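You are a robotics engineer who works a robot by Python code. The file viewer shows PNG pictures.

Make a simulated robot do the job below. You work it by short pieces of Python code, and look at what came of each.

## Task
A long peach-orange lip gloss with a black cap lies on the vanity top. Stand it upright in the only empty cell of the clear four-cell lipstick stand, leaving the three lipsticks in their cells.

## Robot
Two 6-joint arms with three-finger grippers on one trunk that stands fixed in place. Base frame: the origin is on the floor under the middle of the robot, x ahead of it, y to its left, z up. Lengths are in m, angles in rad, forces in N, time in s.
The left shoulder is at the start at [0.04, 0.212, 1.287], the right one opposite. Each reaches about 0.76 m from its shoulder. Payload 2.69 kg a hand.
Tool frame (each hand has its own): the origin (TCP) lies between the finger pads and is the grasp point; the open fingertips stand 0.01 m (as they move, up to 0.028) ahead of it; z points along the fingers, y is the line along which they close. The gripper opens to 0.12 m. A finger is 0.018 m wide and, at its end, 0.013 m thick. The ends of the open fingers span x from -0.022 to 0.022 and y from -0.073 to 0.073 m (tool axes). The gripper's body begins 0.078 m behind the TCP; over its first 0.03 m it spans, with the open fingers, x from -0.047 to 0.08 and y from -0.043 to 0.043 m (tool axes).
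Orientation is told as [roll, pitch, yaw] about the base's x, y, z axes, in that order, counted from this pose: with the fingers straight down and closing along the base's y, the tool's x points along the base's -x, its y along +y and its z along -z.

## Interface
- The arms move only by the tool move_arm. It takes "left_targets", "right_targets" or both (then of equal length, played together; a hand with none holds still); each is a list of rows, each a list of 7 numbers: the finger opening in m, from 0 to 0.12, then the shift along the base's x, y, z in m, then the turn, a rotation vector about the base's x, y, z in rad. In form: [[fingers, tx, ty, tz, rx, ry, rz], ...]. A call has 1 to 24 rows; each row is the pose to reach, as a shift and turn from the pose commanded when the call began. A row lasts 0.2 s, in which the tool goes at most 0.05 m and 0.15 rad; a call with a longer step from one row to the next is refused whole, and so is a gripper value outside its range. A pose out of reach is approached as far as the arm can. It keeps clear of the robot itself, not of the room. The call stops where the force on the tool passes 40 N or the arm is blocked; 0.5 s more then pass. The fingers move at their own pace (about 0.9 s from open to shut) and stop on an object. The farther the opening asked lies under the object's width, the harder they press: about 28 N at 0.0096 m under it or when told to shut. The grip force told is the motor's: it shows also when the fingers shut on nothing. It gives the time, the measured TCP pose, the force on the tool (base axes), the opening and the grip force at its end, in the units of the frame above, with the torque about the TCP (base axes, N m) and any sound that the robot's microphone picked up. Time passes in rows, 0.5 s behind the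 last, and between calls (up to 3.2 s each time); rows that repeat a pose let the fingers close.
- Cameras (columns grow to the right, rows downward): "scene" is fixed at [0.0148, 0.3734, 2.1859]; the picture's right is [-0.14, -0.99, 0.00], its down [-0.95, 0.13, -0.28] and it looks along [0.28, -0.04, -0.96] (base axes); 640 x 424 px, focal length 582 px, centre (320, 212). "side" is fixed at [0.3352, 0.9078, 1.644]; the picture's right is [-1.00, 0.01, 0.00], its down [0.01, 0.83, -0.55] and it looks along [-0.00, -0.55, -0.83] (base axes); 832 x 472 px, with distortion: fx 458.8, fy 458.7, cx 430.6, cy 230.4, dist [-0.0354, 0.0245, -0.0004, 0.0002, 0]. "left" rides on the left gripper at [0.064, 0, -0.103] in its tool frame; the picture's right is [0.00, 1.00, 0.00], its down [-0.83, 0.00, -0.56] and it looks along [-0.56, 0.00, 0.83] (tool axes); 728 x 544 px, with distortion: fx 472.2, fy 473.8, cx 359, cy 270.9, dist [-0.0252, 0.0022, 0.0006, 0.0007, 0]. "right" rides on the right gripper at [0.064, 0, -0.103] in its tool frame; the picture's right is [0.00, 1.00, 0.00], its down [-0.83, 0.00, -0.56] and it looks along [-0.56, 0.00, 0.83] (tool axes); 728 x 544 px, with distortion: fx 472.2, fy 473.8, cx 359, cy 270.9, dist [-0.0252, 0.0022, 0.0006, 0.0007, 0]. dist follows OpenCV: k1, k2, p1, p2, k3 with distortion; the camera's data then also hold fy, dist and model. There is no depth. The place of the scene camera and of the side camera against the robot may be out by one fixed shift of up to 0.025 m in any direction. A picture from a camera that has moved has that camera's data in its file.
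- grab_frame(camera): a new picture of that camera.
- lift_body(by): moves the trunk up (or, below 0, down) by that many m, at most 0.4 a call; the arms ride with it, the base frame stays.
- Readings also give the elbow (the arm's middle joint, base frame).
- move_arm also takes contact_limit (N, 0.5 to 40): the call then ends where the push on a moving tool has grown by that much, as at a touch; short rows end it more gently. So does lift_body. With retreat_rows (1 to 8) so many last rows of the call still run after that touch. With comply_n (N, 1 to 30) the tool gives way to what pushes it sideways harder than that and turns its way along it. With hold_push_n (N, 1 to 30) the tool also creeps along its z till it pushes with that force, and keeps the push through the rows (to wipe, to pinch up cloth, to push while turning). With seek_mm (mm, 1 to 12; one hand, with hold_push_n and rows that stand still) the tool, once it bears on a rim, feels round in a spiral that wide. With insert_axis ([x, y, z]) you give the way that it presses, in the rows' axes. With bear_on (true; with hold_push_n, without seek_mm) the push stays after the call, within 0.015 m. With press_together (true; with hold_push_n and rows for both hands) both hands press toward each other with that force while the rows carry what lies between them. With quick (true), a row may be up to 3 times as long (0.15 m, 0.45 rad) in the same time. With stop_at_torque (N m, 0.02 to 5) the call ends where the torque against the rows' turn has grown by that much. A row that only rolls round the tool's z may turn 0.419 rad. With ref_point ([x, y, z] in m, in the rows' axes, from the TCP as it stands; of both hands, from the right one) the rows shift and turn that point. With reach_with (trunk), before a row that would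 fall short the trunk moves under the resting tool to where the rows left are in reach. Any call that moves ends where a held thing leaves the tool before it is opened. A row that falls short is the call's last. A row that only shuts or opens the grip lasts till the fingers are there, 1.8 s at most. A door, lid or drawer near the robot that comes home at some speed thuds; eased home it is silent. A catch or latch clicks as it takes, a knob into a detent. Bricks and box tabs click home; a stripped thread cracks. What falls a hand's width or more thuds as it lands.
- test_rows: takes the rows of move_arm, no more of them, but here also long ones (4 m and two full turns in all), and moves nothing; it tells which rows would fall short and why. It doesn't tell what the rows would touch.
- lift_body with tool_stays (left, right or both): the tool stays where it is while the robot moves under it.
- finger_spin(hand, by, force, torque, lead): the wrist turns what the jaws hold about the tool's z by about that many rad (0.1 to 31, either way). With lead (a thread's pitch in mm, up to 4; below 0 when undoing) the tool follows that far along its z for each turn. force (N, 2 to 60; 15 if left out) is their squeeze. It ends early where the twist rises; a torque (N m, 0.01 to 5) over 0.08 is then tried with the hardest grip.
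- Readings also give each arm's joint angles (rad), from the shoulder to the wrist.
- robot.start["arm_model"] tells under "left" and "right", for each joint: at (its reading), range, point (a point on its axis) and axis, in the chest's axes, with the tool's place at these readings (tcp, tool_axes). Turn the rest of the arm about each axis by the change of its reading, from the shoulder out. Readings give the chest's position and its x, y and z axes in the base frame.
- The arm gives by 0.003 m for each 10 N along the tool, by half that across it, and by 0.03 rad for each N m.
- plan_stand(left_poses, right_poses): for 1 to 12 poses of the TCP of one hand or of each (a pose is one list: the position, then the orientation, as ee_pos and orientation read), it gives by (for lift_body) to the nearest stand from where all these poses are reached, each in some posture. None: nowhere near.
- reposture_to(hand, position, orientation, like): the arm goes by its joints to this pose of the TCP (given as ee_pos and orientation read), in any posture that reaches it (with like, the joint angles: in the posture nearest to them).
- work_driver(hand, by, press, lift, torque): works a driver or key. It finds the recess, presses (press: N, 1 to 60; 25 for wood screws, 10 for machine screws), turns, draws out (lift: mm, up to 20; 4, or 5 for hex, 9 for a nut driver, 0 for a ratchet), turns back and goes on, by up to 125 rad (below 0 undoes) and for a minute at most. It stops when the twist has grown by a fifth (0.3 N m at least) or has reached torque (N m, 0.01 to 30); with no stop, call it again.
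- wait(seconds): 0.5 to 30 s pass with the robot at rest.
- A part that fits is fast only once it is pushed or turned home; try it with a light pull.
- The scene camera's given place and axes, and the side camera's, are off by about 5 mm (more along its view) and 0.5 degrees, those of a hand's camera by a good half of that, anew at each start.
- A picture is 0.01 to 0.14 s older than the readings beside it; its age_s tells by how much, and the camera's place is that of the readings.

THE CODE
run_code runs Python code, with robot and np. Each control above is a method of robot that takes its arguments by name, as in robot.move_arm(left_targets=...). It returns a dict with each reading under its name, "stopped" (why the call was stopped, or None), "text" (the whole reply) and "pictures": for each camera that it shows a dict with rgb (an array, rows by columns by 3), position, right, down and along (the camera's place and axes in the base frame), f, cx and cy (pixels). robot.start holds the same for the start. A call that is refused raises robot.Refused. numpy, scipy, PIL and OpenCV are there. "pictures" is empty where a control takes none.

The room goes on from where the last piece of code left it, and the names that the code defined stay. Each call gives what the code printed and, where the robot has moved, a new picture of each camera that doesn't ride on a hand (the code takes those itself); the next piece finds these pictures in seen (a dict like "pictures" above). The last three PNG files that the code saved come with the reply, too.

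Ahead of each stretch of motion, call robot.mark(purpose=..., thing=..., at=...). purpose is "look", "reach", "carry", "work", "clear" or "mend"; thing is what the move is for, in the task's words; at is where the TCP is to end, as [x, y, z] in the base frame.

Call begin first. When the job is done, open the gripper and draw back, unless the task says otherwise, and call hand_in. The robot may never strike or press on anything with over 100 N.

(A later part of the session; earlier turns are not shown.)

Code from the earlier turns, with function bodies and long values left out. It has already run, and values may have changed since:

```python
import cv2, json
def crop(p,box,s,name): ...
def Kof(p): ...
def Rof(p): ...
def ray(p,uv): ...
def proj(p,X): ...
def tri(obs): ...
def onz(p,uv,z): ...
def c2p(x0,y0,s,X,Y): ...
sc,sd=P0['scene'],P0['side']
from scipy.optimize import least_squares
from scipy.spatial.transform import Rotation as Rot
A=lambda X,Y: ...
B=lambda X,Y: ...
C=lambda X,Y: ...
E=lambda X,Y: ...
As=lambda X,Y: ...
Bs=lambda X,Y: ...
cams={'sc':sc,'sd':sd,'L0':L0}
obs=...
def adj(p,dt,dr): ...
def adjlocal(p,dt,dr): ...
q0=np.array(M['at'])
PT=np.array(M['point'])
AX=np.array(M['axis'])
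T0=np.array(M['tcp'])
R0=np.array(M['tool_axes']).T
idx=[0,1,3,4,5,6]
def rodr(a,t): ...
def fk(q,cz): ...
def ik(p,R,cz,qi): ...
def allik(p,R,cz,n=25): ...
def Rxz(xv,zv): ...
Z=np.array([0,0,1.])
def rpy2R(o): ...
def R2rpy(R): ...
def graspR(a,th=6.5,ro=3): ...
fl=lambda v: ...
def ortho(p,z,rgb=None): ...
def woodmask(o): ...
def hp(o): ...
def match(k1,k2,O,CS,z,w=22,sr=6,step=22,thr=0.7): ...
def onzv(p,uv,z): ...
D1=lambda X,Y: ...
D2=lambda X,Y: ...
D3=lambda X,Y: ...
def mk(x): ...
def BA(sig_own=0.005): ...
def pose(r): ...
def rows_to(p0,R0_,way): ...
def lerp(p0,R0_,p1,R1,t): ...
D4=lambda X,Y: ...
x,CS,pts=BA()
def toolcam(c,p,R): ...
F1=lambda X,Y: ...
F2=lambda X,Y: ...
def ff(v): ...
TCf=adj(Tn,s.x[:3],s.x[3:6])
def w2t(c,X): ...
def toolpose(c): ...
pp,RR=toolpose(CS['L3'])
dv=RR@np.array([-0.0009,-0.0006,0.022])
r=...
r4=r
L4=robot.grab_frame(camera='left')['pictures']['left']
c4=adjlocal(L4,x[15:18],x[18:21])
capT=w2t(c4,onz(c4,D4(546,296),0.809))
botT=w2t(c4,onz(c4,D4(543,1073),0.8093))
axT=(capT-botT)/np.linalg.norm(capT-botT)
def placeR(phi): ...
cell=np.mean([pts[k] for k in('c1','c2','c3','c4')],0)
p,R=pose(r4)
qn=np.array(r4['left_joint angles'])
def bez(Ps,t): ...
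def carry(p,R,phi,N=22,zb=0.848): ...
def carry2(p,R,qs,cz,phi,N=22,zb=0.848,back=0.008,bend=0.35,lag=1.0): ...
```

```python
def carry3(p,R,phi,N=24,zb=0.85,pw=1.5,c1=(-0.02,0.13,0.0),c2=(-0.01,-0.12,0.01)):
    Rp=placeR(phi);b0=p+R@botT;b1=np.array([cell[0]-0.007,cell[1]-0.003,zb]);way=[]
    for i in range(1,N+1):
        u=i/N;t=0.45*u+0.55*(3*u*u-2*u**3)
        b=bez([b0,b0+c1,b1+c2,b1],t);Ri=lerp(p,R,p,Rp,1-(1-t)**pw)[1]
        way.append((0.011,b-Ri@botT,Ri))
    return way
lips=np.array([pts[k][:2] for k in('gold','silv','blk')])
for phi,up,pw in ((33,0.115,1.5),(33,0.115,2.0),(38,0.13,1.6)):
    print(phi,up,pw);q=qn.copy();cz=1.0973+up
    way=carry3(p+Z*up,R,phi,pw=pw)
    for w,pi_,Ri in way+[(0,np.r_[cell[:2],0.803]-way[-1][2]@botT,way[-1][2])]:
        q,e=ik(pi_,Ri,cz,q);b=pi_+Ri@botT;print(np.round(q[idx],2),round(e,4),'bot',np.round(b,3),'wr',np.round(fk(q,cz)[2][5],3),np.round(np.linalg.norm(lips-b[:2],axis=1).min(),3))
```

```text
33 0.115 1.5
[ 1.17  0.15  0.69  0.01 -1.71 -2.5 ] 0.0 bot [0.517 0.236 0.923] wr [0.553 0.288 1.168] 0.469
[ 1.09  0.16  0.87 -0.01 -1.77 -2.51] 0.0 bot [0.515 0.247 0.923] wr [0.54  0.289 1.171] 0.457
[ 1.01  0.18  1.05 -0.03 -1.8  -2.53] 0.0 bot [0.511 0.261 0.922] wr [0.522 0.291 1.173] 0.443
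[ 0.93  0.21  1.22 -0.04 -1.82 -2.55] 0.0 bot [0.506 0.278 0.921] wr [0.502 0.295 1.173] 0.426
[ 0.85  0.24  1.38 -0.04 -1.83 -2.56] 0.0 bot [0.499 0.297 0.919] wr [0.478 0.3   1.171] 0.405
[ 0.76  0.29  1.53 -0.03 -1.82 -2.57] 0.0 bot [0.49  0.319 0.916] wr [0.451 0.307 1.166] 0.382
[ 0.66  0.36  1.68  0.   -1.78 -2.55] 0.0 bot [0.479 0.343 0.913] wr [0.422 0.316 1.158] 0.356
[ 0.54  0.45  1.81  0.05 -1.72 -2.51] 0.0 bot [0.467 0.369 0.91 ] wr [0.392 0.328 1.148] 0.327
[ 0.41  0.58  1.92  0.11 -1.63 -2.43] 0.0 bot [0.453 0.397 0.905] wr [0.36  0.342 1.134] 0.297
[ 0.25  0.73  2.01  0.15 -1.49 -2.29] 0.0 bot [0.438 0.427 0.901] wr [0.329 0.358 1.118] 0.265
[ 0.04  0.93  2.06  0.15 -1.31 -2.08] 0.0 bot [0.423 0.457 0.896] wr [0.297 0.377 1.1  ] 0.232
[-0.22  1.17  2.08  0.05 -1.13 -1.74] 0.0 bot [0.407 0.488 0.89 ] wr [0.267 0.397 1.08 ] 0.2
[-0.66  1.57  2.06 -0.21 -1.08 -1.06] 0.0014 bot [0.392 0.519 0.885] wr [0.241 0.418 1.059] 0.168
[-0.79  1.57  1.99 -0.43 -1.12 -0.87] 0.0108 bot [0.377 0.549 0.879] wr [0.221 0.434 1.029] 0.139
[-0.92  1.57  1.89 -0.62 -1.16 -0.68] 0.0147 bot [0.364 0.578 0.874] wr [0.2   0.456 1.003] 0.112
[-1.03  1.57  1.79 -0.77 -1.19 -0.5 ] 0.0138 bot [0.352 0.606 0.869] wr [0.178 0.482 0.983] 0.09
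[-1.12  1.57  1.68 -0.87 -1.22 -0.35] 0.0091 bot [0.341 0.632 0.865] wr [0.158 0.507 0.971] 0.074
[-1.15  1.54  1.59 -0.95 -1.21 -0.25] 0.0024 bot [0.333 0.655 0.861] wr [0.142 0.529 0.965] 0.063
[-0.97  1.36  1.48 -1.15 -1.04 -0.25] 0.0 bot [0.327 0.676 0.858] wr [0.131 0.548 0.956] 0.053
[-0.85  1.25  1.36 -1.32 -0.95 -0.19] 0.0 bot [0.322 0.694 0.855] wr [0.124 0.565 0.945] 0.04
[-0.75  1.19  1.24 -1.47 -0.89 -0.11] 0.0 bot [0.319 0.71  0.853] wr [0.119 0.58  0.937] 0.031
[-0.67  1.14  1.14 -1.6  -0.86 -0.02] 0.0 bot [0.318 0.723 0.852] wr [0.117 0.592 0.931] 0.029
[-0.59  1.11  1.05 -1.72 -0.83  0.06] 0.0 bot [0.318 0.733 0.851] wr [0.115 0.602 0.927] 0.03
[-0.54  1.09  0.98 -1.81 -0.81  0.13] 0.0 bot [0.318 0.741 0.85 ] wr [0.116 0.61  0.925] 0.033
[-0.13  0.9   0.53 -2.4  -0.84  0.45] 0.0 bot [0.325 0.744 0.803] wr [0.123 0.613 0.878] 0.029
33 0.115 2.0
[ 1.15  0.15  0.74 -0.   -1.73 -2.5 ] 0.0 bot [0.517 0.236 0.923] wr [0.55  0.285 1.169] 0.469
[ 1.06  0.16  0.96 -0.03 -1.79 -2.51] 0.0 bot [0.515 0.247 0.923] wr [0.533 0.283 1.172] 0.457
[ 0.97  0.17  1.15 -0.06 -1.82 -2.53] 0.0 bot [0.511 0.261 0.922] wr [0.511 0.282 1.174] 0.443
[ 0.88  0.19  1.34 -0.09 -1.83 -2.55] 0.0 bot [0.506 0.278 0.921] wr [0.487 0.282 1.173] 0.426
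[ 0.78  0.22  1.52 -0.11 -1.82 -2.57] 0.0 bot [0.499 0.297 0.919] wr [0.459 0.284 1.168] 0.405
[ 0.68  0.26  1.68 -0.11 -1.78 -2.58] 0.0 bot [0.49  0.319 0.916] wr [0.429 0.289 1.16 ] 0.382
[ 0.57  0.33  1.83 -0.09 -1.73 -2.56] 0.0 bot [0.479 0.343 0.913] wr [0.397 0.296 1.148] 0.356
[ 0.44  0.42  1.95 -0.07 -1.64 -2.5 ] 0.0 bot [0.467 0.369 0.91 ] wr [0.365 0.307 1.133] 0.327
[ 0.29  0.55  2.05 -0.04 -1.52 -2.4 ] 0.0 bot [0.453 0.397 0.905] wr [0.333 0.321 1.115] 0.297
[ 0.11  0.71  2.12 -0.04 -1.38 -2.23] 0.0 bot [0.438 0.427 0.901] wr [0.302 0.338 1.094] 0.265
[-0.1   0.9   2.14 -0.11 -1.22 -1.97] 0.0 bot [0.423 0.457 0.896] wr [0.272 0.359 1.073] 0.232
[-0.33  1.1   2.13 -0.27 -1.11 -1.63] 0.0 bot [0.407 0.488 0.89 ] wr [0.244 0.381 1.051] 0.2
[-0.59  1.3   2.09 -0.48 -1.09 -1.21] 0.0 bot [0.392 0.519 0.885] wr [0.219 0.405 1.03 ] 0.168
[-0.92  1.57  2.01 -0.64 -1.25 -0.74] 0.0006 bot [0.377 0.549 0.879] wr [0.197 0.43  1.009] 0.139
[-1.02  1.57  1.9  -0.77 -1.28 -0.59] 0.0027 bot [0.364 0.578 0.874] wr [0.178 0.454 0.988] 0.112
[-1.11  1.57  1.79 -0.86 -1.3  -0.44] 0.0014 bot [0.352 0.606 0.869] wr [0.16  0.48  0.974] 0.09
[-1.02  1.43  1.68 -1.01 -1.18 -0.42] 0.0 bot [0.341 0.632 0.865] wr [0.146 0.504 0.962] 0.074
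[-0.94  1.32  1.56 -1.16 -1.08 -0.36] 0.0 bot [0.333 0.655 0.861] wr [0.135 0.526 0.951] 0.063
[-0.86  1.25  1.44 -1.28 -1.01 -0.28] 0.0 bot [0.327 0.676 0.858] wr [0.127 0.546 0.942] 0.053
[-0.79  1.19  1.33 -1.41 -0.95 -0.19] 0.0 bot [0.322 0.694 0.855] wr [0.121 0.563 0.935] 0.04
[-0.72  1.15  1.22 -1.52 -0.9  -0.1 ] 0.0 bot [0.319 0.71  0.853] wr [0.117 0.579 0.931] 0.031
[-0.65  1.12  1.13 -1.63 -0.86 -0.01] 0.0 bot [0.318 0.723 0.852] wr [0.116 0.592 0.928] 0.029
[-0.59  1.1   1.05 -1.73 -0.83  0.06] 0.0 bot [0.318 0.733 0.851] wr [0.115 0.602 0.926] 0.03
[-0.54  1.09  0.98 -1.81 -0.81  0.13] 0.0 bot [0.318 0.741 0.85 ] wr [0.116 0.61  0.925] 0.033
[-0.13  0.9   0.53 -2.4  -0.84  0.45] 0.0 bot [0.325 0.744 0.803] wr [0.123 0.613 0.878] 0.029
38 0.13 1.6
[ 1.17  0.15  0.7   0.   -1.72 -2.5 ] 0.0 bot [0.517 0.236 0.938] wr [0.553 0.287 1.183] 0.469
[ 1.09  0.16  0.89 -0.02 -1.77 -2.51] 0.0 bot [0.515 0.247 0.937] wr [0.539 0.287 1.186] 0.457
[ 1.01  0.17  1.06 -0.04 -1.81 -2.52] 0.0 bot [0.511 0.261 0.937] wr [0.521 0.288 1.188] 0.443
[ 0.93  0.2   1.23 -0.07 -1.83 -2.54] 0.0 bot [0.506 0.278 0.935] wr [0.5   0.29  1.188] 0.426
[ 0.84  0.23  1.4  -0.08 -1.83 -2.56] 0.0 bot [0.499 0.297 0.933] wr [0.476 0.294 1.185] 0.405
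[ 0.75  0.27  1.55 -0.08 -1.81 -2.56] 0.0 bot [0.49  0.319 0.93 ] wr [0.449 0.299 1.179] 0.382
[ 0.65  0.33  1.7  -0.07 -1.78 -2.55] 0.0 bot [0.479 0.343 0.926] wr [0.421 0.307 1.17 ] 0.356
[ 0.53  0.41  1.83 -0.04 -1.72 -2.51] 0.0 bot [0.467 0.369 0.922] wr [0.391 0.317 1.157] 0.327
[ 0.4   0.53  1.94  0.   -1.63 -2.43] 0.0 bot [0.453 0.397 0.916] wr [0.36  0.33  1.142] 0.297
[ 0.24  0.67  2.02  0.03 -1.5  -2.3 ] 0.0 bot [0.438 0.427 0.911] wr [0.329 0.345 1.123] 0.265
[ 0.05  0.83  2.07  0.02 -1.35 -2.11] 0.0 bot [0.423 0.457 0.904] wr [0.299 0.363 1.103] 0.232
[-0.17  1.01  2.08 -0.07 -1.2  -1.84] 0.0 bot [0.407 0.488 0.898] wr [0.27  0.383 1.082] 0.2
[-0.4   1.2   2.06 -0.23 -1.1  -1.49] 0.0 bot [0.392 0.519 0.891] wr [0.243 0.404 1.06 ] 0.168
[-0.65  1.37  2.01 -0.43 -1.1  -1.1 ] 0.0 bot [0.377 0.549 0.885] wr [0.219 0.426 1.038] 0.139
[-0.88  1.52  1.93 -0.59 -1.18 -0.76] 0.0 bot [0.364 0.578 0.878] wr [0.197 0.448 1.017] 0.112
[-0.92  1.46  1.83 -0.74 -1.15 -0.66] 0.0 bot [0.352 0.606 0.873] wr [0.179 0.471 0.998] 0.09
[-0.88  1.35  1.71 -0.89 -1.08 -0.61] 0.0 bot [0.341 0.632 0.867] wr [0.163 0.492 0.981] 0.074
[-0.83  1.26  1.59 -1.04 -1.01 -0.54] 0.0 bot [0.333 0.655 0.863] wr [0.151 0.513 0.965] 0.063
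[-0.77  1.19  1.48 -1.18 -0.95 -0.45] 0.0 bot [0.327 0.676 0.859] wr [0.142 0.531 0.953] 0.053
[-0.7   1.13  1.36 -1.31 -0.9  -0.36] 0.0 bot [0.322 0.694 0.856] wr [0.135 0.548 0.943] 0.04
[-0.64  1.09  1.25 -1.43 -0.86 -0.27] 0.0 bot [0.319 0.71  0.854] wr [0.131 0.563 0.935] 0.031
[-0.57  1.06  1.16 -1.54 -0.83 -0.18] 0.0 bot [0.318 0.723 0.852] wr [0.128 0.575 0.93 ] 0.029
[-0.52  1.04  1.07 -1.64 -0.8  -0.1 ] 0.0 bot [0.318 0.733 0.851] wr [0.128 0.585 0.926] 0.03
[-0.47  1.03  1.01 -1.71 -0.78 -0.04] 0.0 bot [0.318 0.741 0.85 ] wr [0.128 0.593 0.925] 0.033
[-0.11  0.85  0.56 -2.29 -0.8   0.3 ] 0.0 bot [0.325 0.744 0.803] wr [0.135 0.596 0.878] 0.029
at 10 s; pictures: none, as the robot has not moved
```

```python
def ikf(p,R,cz,q):
    q=q.copy()
    for it in range(12):
        Rr=np.eye(3);t=np.array([0.0013,0.0007,cz]);Pp=[];Aa=[]
        for i in idx:
            Pp.append(Rr@PT[i]+t);Aa.append(Rr@AX[i]);Ri=rodr(AX[i],q[i]-q0[i]);t=t+Rr@(PT[i]-Ri@PT[i]);Rr=Rr@Ri
        pp=Rr@T0+t;e=np.r_[p-pp,0.2*cv2.Rodrigues(R@(Rr@R0).T)[0].ravel()]
        if np.linalg.norm(e)<1e-8:break
        Aa=np.array(Aa);J=np.r_[np.cross(Aa,pp-np.array(Pp)).T,0.2*Aa.T]
        q[idx]+=np.clip(np.linalg.solve(J.T@J+1e-6*np.eye(6),J.T@e),-.3,.3)
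    return q,np.linalg.norm(e)
def carry4(v,p,R,phi,N=24,zb=0.85):
    Rp=placeR(phi);b0=p+R@botT;b1=np.array([cell[0]-0.006,cell[1]-0.001,zb]);way=[]
    cp=[b0]+[b0+(b1-b0)*(k+1)/4+v[3*k:3*k+3] for k in range(3)]+[b1]
    for i in range(1,N+1):
        u=i/N;t=0.45*u+0.55*(3*u*u-2*u**3)
        b=bez(cp,t);Ri=Rot.from_rotvec(4*t*(1-t)*(v[9:12]+v[12:15]*(2*t-1))).as_matrix()@lerp(p,R,p,Rp,t)[1]
        way.append((0.011,b-Ri@botT,Ri))
    return way
phi=33;up=0.11;cz=1.0973+up
def cost(v):
    way=carry4(v,p+Z*up,R,phi,N=16);q=qn.copy();Q=[q];Bt=[];Er=[]
    for w,pi_,Ri in way:
        q,e=ikf(pi_,Ri,cz,q);Q.append(q);Bt.append(pi_+Ri@botT);Er.append(e)
    Q=np.array(Q);Bt=np.array(Bt);dl=np.linalg.norm(Bt[:,None,:2]-lips,axis=2).min(1)
    need=np.minimum(0.05,0.03+0.2*np.linalg.norm(Bt[:,:2]-Bt[-1,:2],axis=1))
    zneed=np.interp(Bt[:,1],[0.6,0.7],[0.87,0.848])
    return np.r_[np.diff(Q,axis=0).ravel(),3*np.diff(Q,2,axis=0).ravel(),100*np.array(Er),50*np.maximum(0,need-dl),50*np.maximum(0,zneed-Bt[:,2]),3*np.maximum(0,Q[:,1]-1.2),5*np.maximum(0,-1.88-Q[:,5]),v[:9]*2.5,v[9:]*0.6]
v0=np.r_[0.05,0.02,0,0.12,0.03,0,0.01,0,0,0.2*Rot.from_matrix(placeR(phi)@R.T).as_rotvec()+[0,0,0.2],0,0,0]
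s=least_squares(cost,v0,diff_step=None,x_scale=0.05,max_nfev=25);vopt=s.x;print(vopt,s.cost)
way=carry4(vopt,p+Z*up,R,phi);q=qn.copy();pv,Rv=p+Z*up,R
for w,pi_,Ri in way+[(0,np.r_[cell[:2],0.803]-way[-1][2]@botT,way[-1][2])]:
    q,e=ik(pi_,Ri,cz,q);b=pi_+Ri@botT;print(np.round(q[idx],2),round(e,4),'bot',np.round(b,3),'wr',np.round(fk(q,cz)[2][5],3),np.round(np.linalg.norm(lips-b[:2],axis=1).min(),3),np.round(Ri@axT,2),round(np.linalg.norm(pi_-pv),3),round(Rot.from_matrix(Ri@Rv.T).magnitude(),3));pv,Rv=pi_,Ri
```

```text
[ 0.121   0.0777 -0.0495  0.0345  0.0874  0.0303 -0.0939  0.0706 -0.0355
  0.3119 -0.3791  0.6798  0.1684 -0.2582 -0.0299] 1.1700584886490437
[ 1.21  0.17  0.58 -0.   -1.65 -2.46] 0.0 bot [0.524 0.245 0.913] wr [0.558 0.298 1.158] 0.462 [0.67 0.74 0.05] 0.02 0.076
[ 1.15  0.2   0.69 -0.03 -1.66 -2.42] 0.0 bot [0.53  0.267 0.907] wr [0.549 0.31  1.155] 0.443 [0.61 0.78 0.12] 0.024 0.093
[ 1.08  0.23  0.82 -0.06 -1.66 -2.37] 0.0 bot [0.534 0.291 0.901] wr [0.537 0.321 1.152] 0.422 [0.55 0.81 0.2 ] 0.026 0.108
[ 1.01  0.26  0.95 -0.11 -1.66 -2.32] 0.0 bot [0.536 0.318 0.896] wr [0.523 0.329 1.148] 0.397 [0.47 0.84 0.28] 0.028 0.119
[ 0.93  0.29  1.08 -0.16 -1.66 -2.26] 0.0 bot [0.535 0.347 0.892] wr [0.507 0.335 1.143] 0.37 [0.39 0.84 0.38] 0.029 0.129
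[ 0.85  0.32  1.2  -0.23 -1.65 -2.21] 0.0 bot [0.532 0.377 0.888] wr [0.489 0.339 1.134] 0.341 [0.3  0.82 0.48] 0.03 0.135
[ 0.76  0.35  1.32 -0.3  -1.63 -2.15] 0.0 bot [0.524 0.407 0.885] wr [0.469 0.341 1.123] 0.31 [0.21 0.79 0.58] 0.03 0.139
[ 0.66  0.38  1.43 -0.39 -1.59 -2.09] 0.0 bot [0.513 0.438 0.883] wr [0.448 0.343 1.108] 0.278 [0.13 0.73 0.68] 0.03 0.14
[ 0.56  0.41  1.53 -0.47 -1.55 -2.02] 0.0 bot [0.498 0.469 0.881] wr [0.427 0.345 1.09 ] 0.244 [0.05 0.65 0.76] 0.031 0.138
[ 0.44  0.45  1.6  -0.56 -1.51 -1.94] 0.0 bot [0.48  0.499 0.879] wr [0.404 0.349 1.068] 0.209 [-0.01  0.56  0.83] 0.031 0.133
[ 0.33  0.5   1.66 -0.64 -1.45 -1.84] 0.0 bot [0.46  0.528 0.877] wr [0.38  0.355 1.044] 0.175 [-0.06  0.46  0.89] 0.031 0.127
[ 0.2   0.55  1.69 -0.72 -1.4  -1.72] 0.0 bot [0.439 0.555 0.874] wr [0.354 0.365 1.018] 0.141 [-0.1   0.35  0.93] 0.031 0.118
[ 0.08  0.6   1.7  -0.8  -1.35 -1.58] 0.0 bot [0.417 0.582 0.871] wr [0.328 0.378 0.991] 0.109 [-0.13  0.26  0.96] 0.03 0.108
[-0.04  0.66  1.68 -0.88 -1.31 -1.43] 0.0 bot [0.395 0.606 0.867] wr [0.3   0.393 0.966] 0.081 [-0.15  0.17  0.97] 0.029 0.098
[-0.15  0.72  1.65 -0.96 -1.27 -1.28] 0.0 bot [0.374 0.629 0.863] wr [0.272 0.412 0.943] 0.061 [-0.16  0.09  0.98] 0.027 0.089
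[-0.25  0.78  1.6  -1.03 -1.23 -1.12] 0.0 bot [0.356 0.65  0.859] wr [0.244 0.432 0.924] 0.051 [-0.16  0.03  0.99] 0.025 0.082
[-0.34  0.83  1.54 -1.11 -1.19 -0.96] 0.0 bot [0.341 0.668 0.856] wr [0.217 0.454 0.909] 0.048 [-0.15 -0.01  0.99] 0.022 0.078
[-0.42  0.88  1.47 -1.18 -1.14 -0.81] 0.0 bot [0.329 0.685 0.852] wr [0.192 0.478 0.899] 0.044 [-0.14 -0.04  0.99] 0.02 0.078
[-0.48  0.92  1.39 -1.25 -1.09 -0.65] 0.0 bot [0.32 0.7  0.85] wr [0.169 0.502 0.894] 0.037 [-0.13 -0.06  0.99] 0.017 0.08
[-0.53  0.97  1.32 -1.33 -1.04 -0.5 ] 0.0 bot [0.315 0.712 0.848] wr [0.15  0.526 0.895] 0.034 [-0.11 -0.06  0.99] 0.014 0.082
[-0.56  1.01  1.24 -1.42 -0.98 -0.35] 0.0 bot [0.313 0.723 0.847] wr [0.136 0.55  0.899] 0.034 [-0.08 -0.05  1.  ] 0.013 0.084
[-0.58  1.05  1.15 -1.52 -0.92 -0.19] 0.0 bot [0.314 0.731 0.848] wr [0.125 0.573 0.906] 0.034 [-0.06 -0.04  1.  ] 0.012 0.082
[-0.57  1.08  1.07 -1.64 -0.86 -0.03] 0.0 bot [0.316 0.738 0.849] wr [0.119 0.594 0.916] 0.033 [-0.03 -0.02  1.  ] 0.011 0.076
[-0.55  1.1   0.99 -1.78 -0.81  0.12] 0.0 bot [0.319 0.743 0.85 ] wr [0.117 0.612 0.925] 0.033 [-0. -0.  1.] 0.01 0.066
[-0.18  0.91  0.6  -2.33 -0.82  0.41] 0.0 bot [0.325 0.744 0.803] wr [0.123 0.613 0.878] 0.029 [-0. -0.  1.] 0.047 0.0
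at 10 s; pictures: none, as the robot has not moved
```

```python
Rp=placeR(phi);pplace=np.r_[cell[:2],0.803]-Rp@botT
robot.mark(purpose='carry',thing='lip gloss',at=fl(pplace))
r=robot.lift_body(by=up);print(r['text']);r5=r
L5=robot.grab_frame(camera='left')['pictures']['left'];crop(L5,(180,100,560,480),3,'a.png')
p5,R5=pose(r5);pc,Rc=toolpose(adjlocal(L5,x[15:18],x[18:21]));print(p5,pc)
p5=(p5+pc)/2
way=carry4(vopt,p5,R5,phi);rows=rows_to(p5,R5,way)
print(robot.test_rows(left_targets=rows)['text'])
print(robot.test_rows(left_targets=rows[1:]+rows_to(p5,R5,[(0.011,pplace,Rp)]))['text'])
```

```text
clock: 12.2
left_ee_pos: [0.5871, 0.2983, 0.9376]
left_orientation: [0.043, 0.101, -2.357]
left_ft_force: [0.0, 1.0, 0.0]
left_torque: [-0.01, 0.0, 0.0]
left_gripper_width: 0.0188
left_grip_force: 17.2
left_joint angles: [1.278, 0.148, 0.0, 0.44, 0.016, -1.613, -2.499]
left_elbow: [0.3246, 0.2561, 1.1496]
right_ee_pos: [0.4545, -0.2116, 0.8287]
right_orientation: [0.0, -0.001, -0.001]
right_ft_force: [-0.5, -0.7, 0.3]
right_torque: [0.0, -0.01, 0.03]
right_gripper_width: 0.1202
right_grip_force: 0.0
right_joint angles: [0.583, 0.0, 0.0, 1.407, 0.0, -1.991, 0.0]
right_elbow: [0.2239, -0.211, 0.9749]
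trunk travel left (down, up): [-0.334, 0.163]
chest position: [0.001, -0.0013, 1.2067]
chest axes: [[1.0, 0.0, -0.0004], [0.0, 1.0, -0.0001], [0.0004, 0.0001, 1.0]]
[0.5871 0.2983 0.9376] [0.5858 0.3003 0.9384]
every row is in reach
every row is in reach
at 12 s; pictures: scene, side, a.png
```

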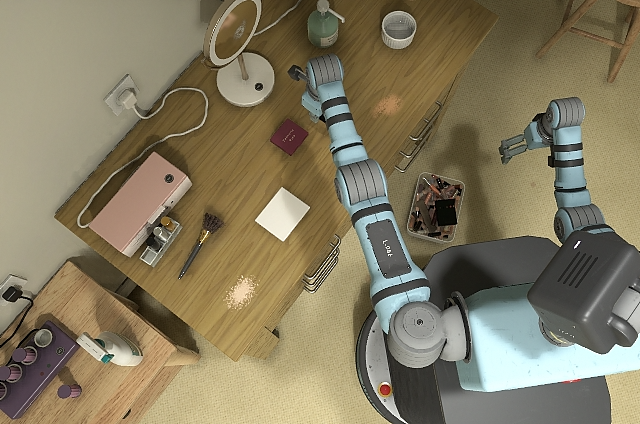

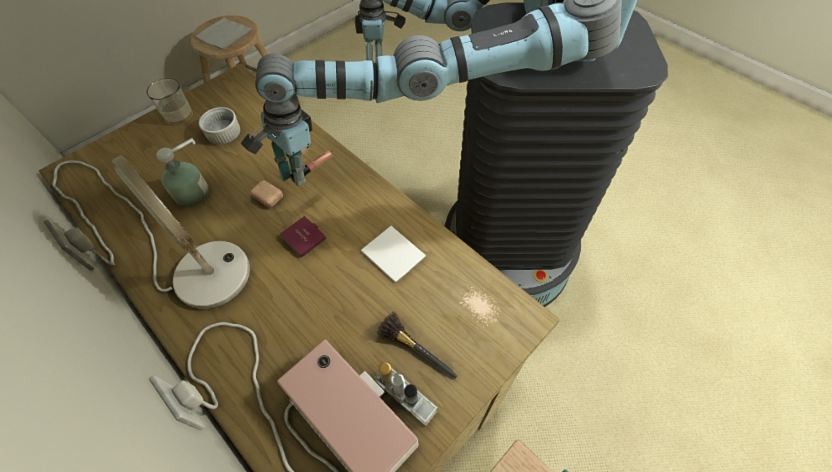

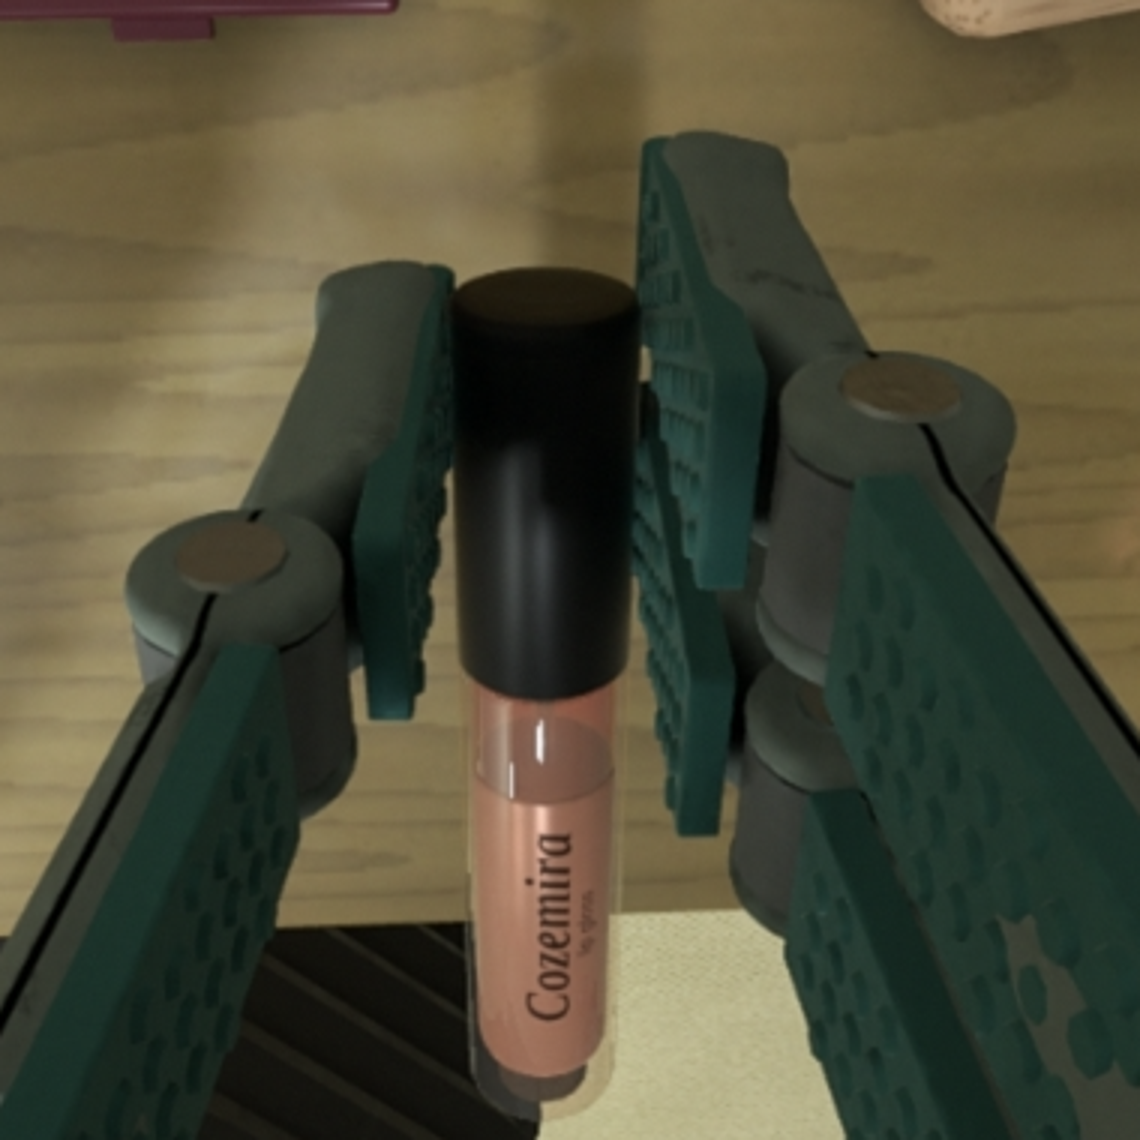

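```python
seen5=seen
r=robot.move_arm(left_targets=rows);print(r['text']);r6=r;print(way[-1][1],R2rpy(way[-1][2]))
L6=robot.grab_frame(camera='left')['pictures']['left'];crop(L6,(0,0,728,544),2,'a.png')
sd6=robot.grab_frame(camera='side')['pictures']['side'];sc6=robot.grab_frame(camera='scene')['pictures']['scene']
crop(sc6,(110,200,210,300),9,'b.png');crop(sd6,(370,360,480,460),9,'c.png')
```

```text
clock: 17.5
left_ee_pos: [0.3008, 0.7292, 0.9484]
left_orientation: [-3.093, 1.469, 0.622]
left_ft_force: [0.2, 0.8, 1.0]
left_torque: [0.01, 0.0, -0.02]
left_gripper_width: 0.0188
left_grip_force: 17.0
left_joint angles: [-0.565, 1.114, 0.0, 1.009, -1.759, -0.819, 0.106]
left_elbow: [-0.005, 0.4741, 1.0829]
right_ee_pos: [0.4539, -0.2116, 0.8304]
right_orientation: [0.0, -0.001, -0.001]
right_ft_force: [0.4, -0.2, 0.0]
right_torque: [-0.02, 0.01, -0.01]
right_gripper_width: 0.1202
right_grip_force: 0.0
right_joint angles: [0.583, 0.0, 0.0, 1.414, 0.0, -1.997, 0.0]
right_elbow: [0.2248, -0.2124, 0.9774]
left joints allow a turn about the tool's z of: [2.967, -2.793]
trunk travel left (down, up): [-0.334, 0.163]
chest position: [0.0008, -0.001, 1.2066]
chest axes: [[1.0, 0.0, -0.0002], [0.0, 1.0, -0.0004], [0.0002, 0.0004, 1.0]]
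[0.3005 0.7312 0.9467] [-3.1237  1.4717  0.594 ]
at 18 s; pictures: scene, side, a.png, b.png, c.png
```

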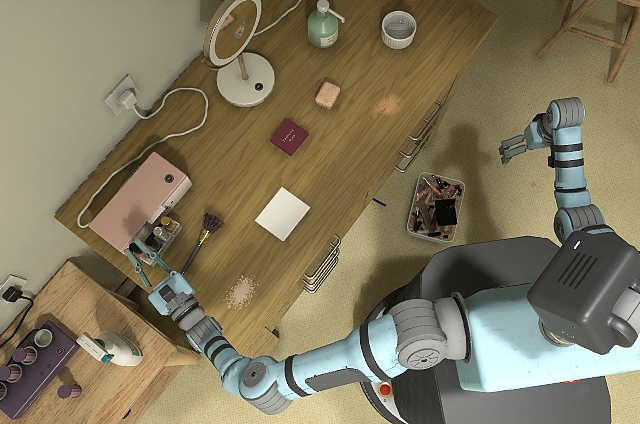

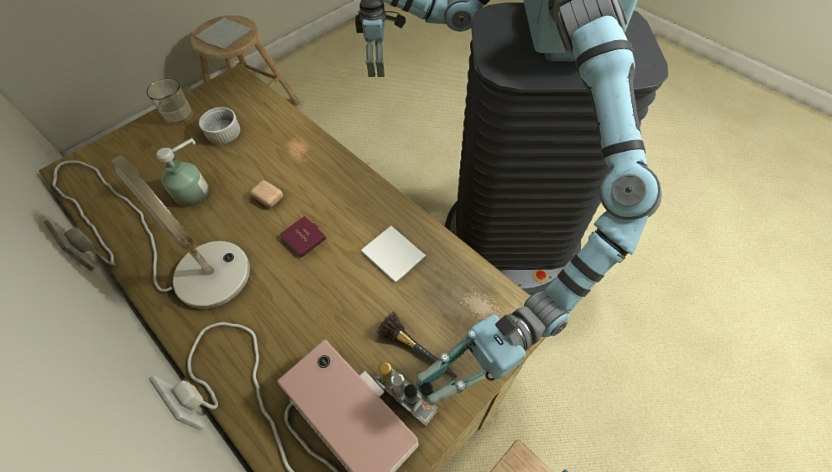

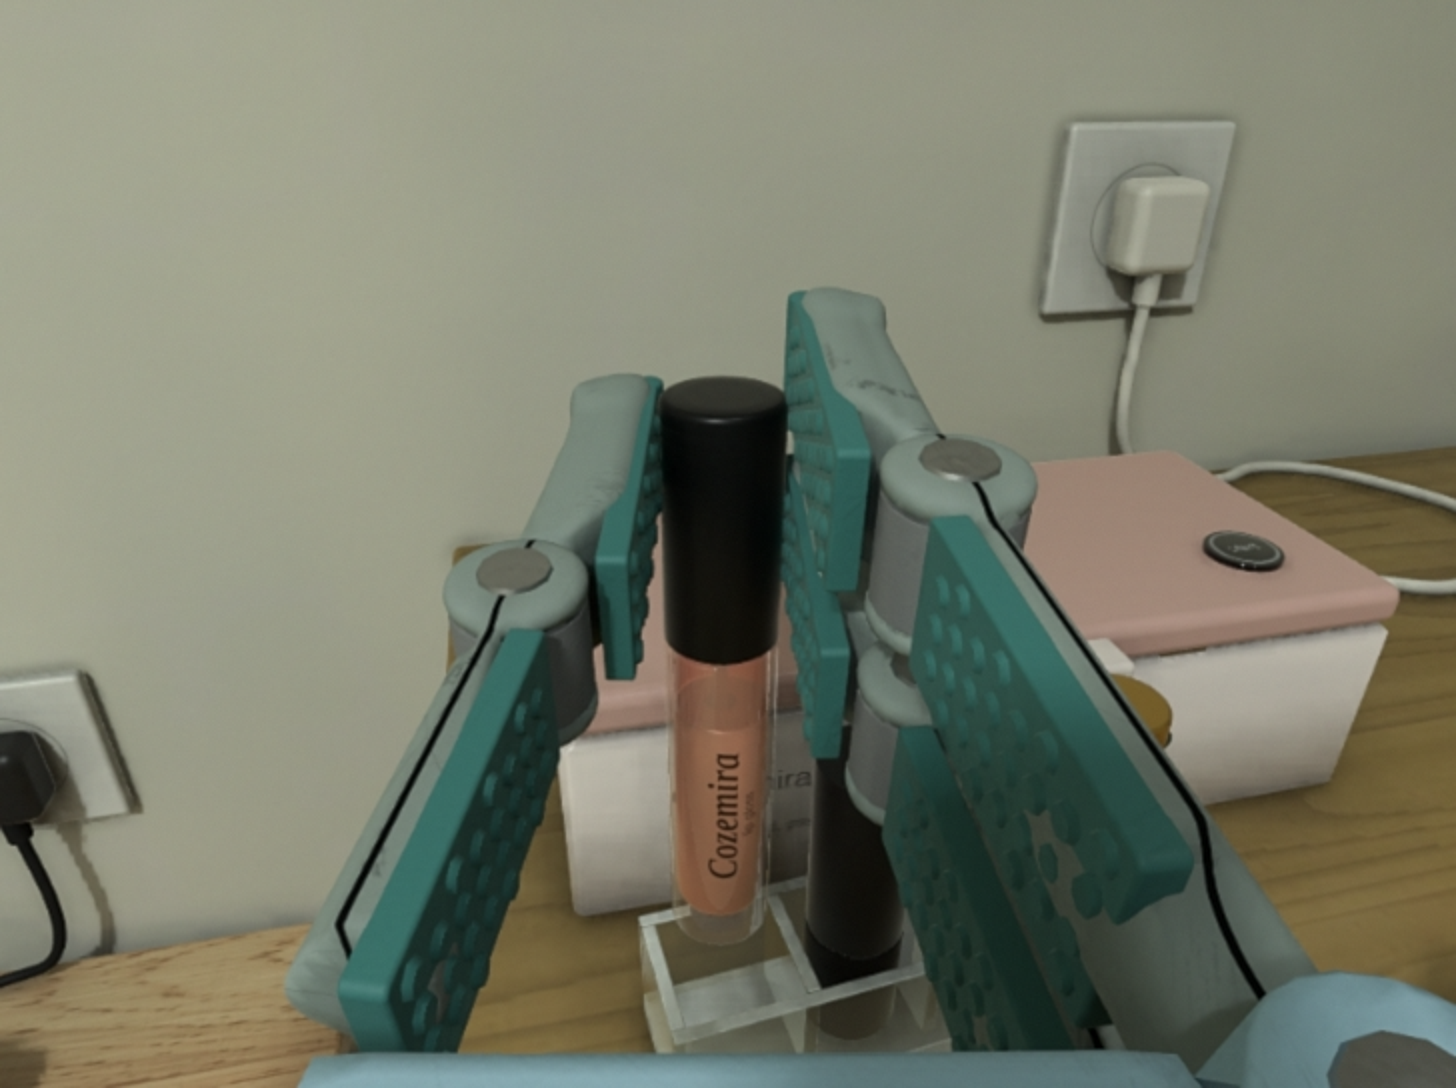

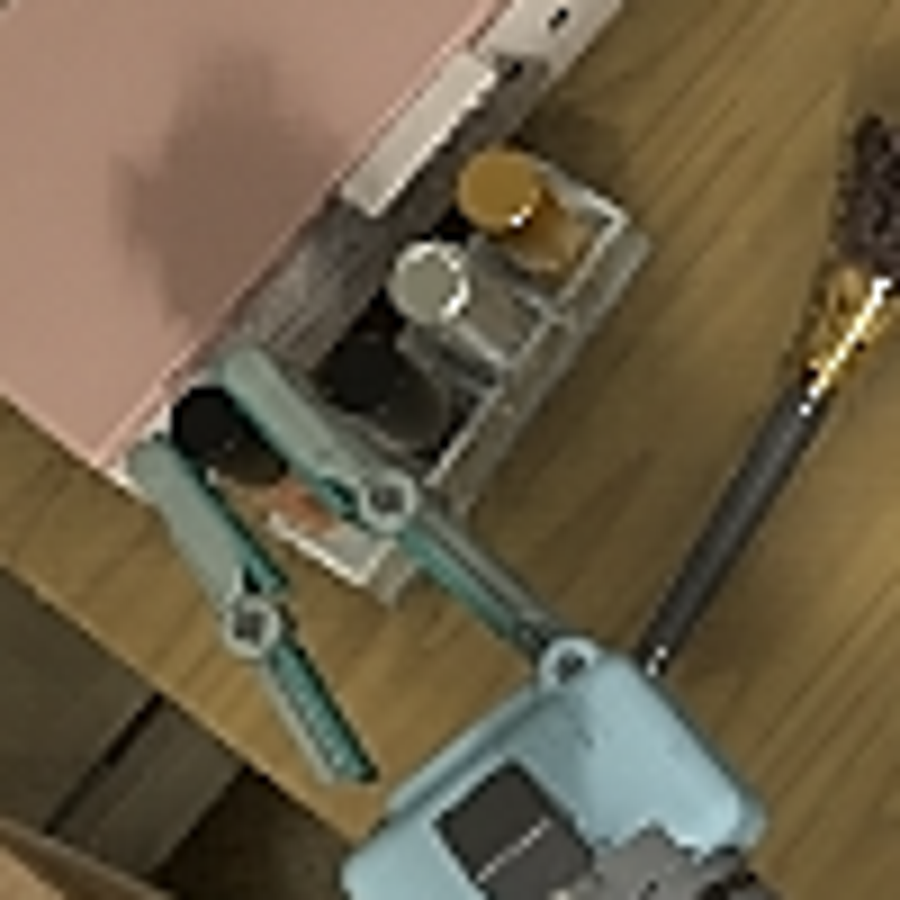

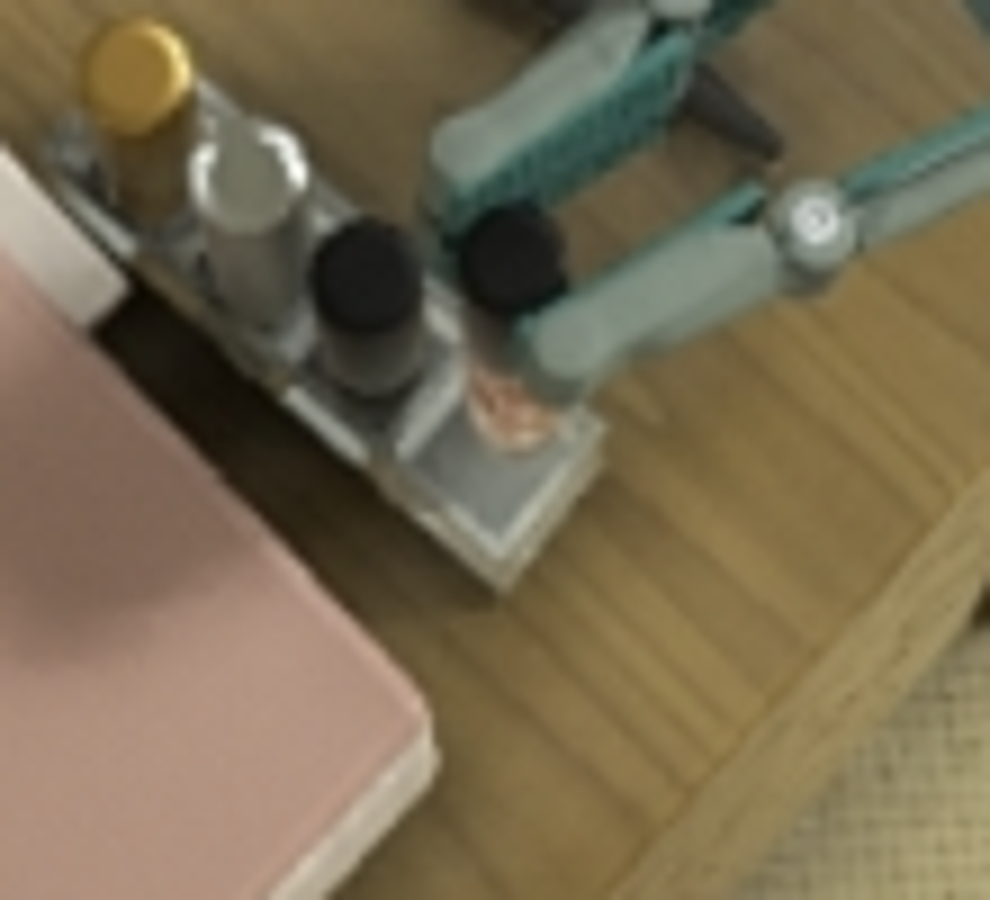

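```python
ims=[robot.grab_frame(camera='left')['pictures']['left']['rgb'].astype(float) for _ in range(4)]
av6=np.mean(ims,0).astype(np.uint8)
crop(av6,(305,400,485,535),8,'a.png')
c6=adjlocal(L6,x[15:18],x[18:21])
print((proj(c6,[pts[k] for k in('c1','c2','c3','c4')])+0.5-[305,400])*8)
print(proj(c6,[pts['gold'],pts['blk']])*2+1)
p6,R6=toolpose(c6);print(p6,pose(r6)[0],R6@axT,pose(r6)[1]@axT)
print('cap',p6+R6@capT,'bot',p6+R6@botT)
print((proj(CS['sd'],[p6+R6@capT,p6+R6@botT])+0.5-[370,360])*9,(proj(CS['sc'],[p6+R6@capT,p6+R6@botT])+0.5-[110,200])*9)
crop(sd,(300,340,350,385),14,'b.png');crop(sc,(145,155,195,200),14,'c.png')
```

```text
[[200.9404 507.2007]
 [346.6368 994.0465]
 [912.8899 832.1294]
 [716.385  404.7514]]
[[1134.853   715.5232]
 [ 888.2916  763.6215]]
[0.2999 0.7334 0.9484] [0.3008 0.7292 0.9484] [ 0.0064 -0.0045  0.9999] [-0.0004 -0.004   1.    ]
cap [0.3187 0.7454 0.9586] bot [0.318  0.7459 0.8517]
[[520.8012 273.7551]
 [526.4854 423.6294]] [[193.0802 426.4928]
 [320.9239 517.3689]]
at 18 s; pictures: a.png, b.png, c.png
```

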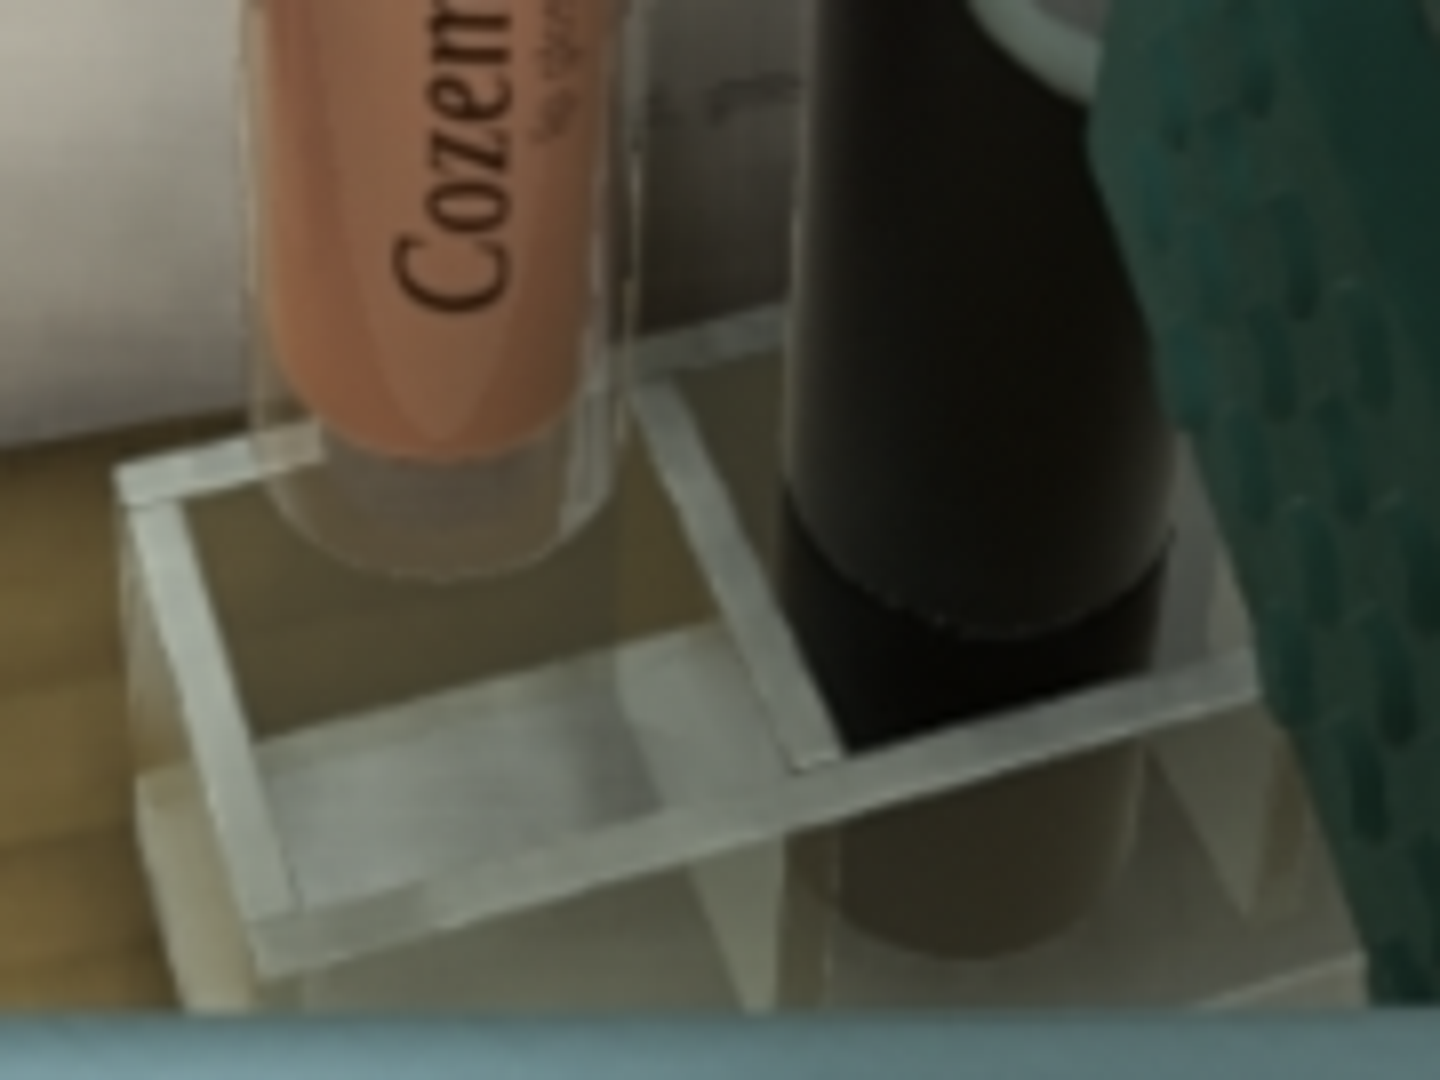

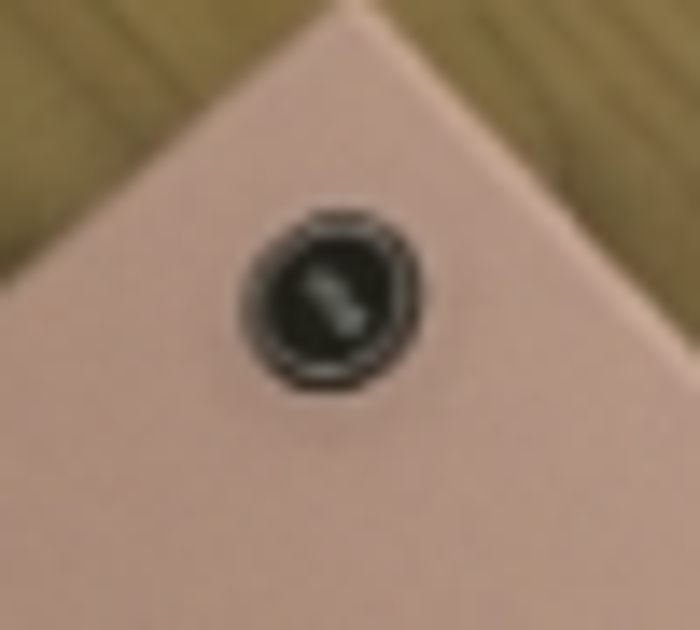

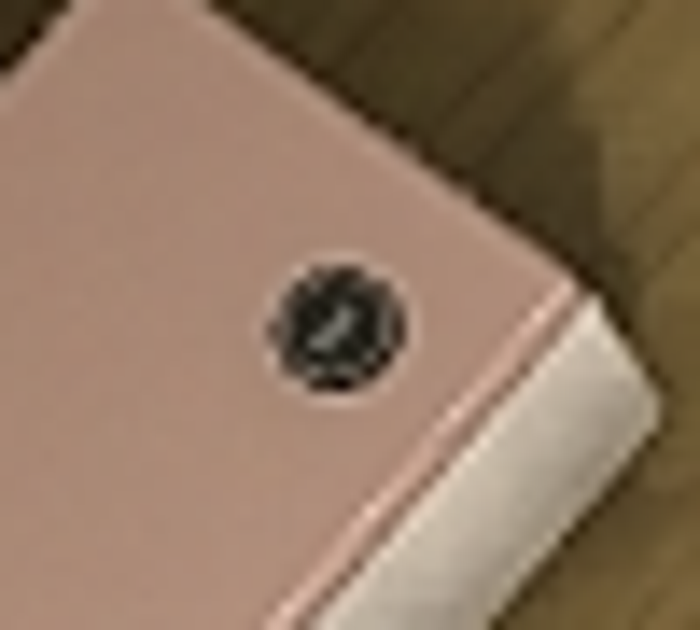

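```python
G6=lambda X,Y:c2p(305,400,8,X,Y);H6=lambda X,Y:c2p(0,0,2,X,Y)
def SP(v,u_,w_,z_):
    e1=np.array([np.cos(v[8]),np.sin(v[8]),0]);e2=np.cross(Z,e1)
    return np.array([v[6],v[7],z_])+u_*e1+w_*e2
def fit6(v):
    c=adj(c6,v[:3],v[3:6]);h=v[9]/2;o=h+v[10];zr,zf,zt_=v[11:14];r=[v[:3]/0.003,v[3:6]/0.004,[(zt_-0.7995)/0.001]]
    for uv,X in [((115,468),(-o,o,zr)),((270,980),(-o,-o,zr)),((180,499),(-h,h,zr)),((302,905),(-h,-h,zr)),((793,770),(h,-h,zr)),((628,392),(h,h,zr)),((846,753),(o,-h,zr)),((672,378),(o,h,zr)),((138,778),(-o,o,zf)),((140,820),(-o,o,zt_))]:
        r.append((proj(c,SP(v,*X))[0]-G6(*uv))/0.5)
    csd=adj(CS['sd'],v[20:23],[0,0,0]);csc=adj(CS['sc'],v[23:26],[0,0,0]);r.append(v[20:26]/0.0007)
    for k,X in (('c1',(-o,o,zr)),('c2',(-o,-o,zr))):
        r.append((proj(csd,SP(v,*X))[0]-obs[k]['sd'])/0.6);r.append((proj(csc,SP(v,*X))[0]-obs[k]['sc'])/0.6)
    pp,RR=toolpose(c);cw=pp+RR@capT
    r.append((proj(csd,cw)[0]-c2p(370,360,9,512,259))/0.4);r.append((proj(csc,cw)[0]-c2p(110,200,9,211,428))/0.4)
    r.append((proj(c,v[14:17])[0]-H6(1244,548))/0.6);r.append((proj(csd,v[14:17])[0]-c2p(300,340,14,334,299))/0.3);r.append((proj(csc,v[14:17])[0]-c2p(145,155,14,335,326))/0.3)
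    r.append((proj(csd,v[17:20])[0]-obs['gold']['sd'])/0.3);r.append((proj(csc,v[17:20])[0]-obs['gold']['sc'])/0.3)
    an=np.linspace(0,2*np.pi,90);ring=proj(c,v[17:20]+0.0098*np.c_[np.cos(an),np.sin(an),0*an])
    r.append([(ring[:,0].max()-H6(1172,0)[0])/1.0,(ring[:,1].min()-H6(0,675)[1])/1.2])
    return np.concatenate(r)
v0=np.r_[np.zeros(6),cell[:2],np.radians(-41),0.026,0.0025,0.83,0.803,0.7995,0.497,0.672,0.868,pts['gold'],np.zeros(6)]
s=least_squares(fit6,v0,x_scale=0.001);v6=s.x;print(s.cost,v6,np.sqrt(np.diag(np.linalg.inv(s.jac.T@s.jac))),np.round(s.fun,1))
c6f=adj(c6,v6[:3],v6[3:6]);p6,R6=toolpose(c6f)
botT2=capT-axT*0.1052
print('tcp',p6,'bot',p6+R6@botT2,'axis',R6@axT)
for uv,z in (((965,960),v6[12]),): print('black lipstick near foot',onz(c6f,G6(*uv),z))
print('blk',pts['blk'],onz(CS['sd'],obs['blk']['sd'],v6[19]))
dv=np.r_[v6[6:8],v6[12]]-(p6+R6@botT2);print('move',dv)
Fg=np.array([[-.022,yy,zz] for yy in(.0094,.0224,.029) for zz in(.028,.02,.012)])
W=p6+dv+Fg@R6.T;print(np.c_[W,np.linalg.norm(W[:,:2]-pts['blk'][:2],axis=1)])
```

```text
10.747986290068482 [ 0.0009 -0.0029 -0.0034 -0.002  -0.0039 -0.0012  0.3247  0.744  -0.7047
  0.0257  0.003   0.8299  0.8037  0.7998  0.4964  0.6732  0.8705  0.3903
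  0.6873  0.8775  0.0001  0.0002  0.0001 -0.0001  0.     -0.0001] [0.0007 0.0008 0.0014 0.003  0.003  0.0028 0.0007 0.0006 0.0048 0.0002
 0.0001 0.0009 0.001  0.0009 0.0008 0.0006 0.0013 0.0007 0.0006 0.0013
 0.0005 0.0006 0.0007 0.0006 0.0006 0.0007] [ 0.3 -1.  -1.1 -0.5 -1.  -0.3  0.3  0.8  0.3 -1.3 -0.6  0.7 -0.1  1.4
  0.6 -0.1  0.3 -1.2 -0.9  0.1  0.7  0.1 -0.5 -0.2  0.  -0.   0.1  0.1
  0.2  0.1 -0.2  0.  -0.1  0.3  0.9 -0.4  0.2  0.1  0.2  0.2  0.9  0.5
 -0.1 -0.3 -1.7  0.3 -0.2 -0.1  0.8  0.5  0.4 -0.7 -1.1 -0.1  0.6 -0.7
  0.1]
tcp [0.3011 0.7303 0.9453] bot [0.3196 0.7426 0.8503] axis [ 0.0026 -0.0025  1.    ]
black lipstick near foot [0.3384 0.7201 0.8037]
blk [0.3468 0.7253 0.8788] [0.3468 0.725  0.8775]
move [ 0.005   0.0014 -0.0466]
[[0.3364 0.7401 0.8795 0.0181]
 [0.3297 0.7358 0.8787 0.0201]
 [0.323  0.7315 0.8779 0.0246]
 [0.3434 0.7292 0.8794 0.0051]
 [0.3368 0.7249 0.8786 0.0101]
 [0.3301 0.7206 0.8778 0.0174]
 [0.347  0.7236 0.8793 0.0017]
 [0.3403 0.7193 0.8786 0.0088]
 [0.3336 0.715  0.8778 0.0167]]
at 18 s; pictures: none, as the robot has not moved
```

```python
e1=np.array([np.cos(v6[8]),np.sin(v6[8]),0])
hx=dv*[1,1,0]-0.0005*e1
rows=[[0.011,*fl(hx*f+Z*z),0,0,0] for f,z in ((0.6,-0.004),(1,-0.009),(1,-0.015),(1,-0.022),(1,-0.03),(1,-0.037),(1,-0.041))]
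print(robot.test_rows(left_targets=rows+[[0.011,*fl(hx-Z*0.048),0,0,0]])['text'])
r=robot.move_arm(left_targets=rows,contact_limit=2.5);print(r['text']);r7=r
L7=robot.grab_frame(camera='left')['pictures']['left']
av7=np.mean([robot.grab_frame(camera='left')['pictures']['left']['rgb'].astype(float) for _ in range(4)],0).astype(np.uint8)
crop(av7,(305,290,505,500),7,'a.png')
sd7=robot.grab_frame(camera='side')['pictures']['side'];sc7=robot.grab_frame(camera='scene')['pictures']['scene']
crop(sc7,(110,200,210,300),9,'b.png');crop(sd7,(370,360,480,460),9,'c.png')
```

```text
every row is in reach
clock: 20.3
left_ee_pos: [0.3036, 0.7315, 0.9064]
left_orientation: [-3.092, 1.471, 0.625]
left_ft_force: [-1.0, 0.2, -0.5]
left_torque: [-0.01, 0.04, -0.03]
left_gripper_width: 0.0188
left_grip_force: 17.0
left_joint angles: [-0.25, 0.941, 0.0, 0.686, -2.236, -0.801, 0.354]
left_elbow: [0.023, 0.4488, 1.0296]
right_ee_pos: [0.4539, -0.2116, 0.8304]
right_orientation: [0.0, -0.001, -0.001]
right_ft_force: [-0.4, 0.4, -0.5]
right_torque: [0.01, 0.01, 0.0]
right_gripper_width: 0.1202
right_grip_force: 0.1
right_joint angles: [0.583, 0.0, 0.0, 1.412, 0.0, -1.997, 0.0]
right_elbow: [0.2268, -0.2149, 0.9755]
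left joints allow a turn about the tool's z of: [3.316, -2.618]
trunk travel left (down, up): [-0.334, 0.163]
chest position: [0.0008, -0.0011, 1.2066]
chest axes: [[1.0, 0.0, -0.0003], [0.0, 1.0, -0.0003], [0.0003, 0.0003, 1.0]]
at 20 s; pictures: scene, side, a.png, b.png, c.png
```

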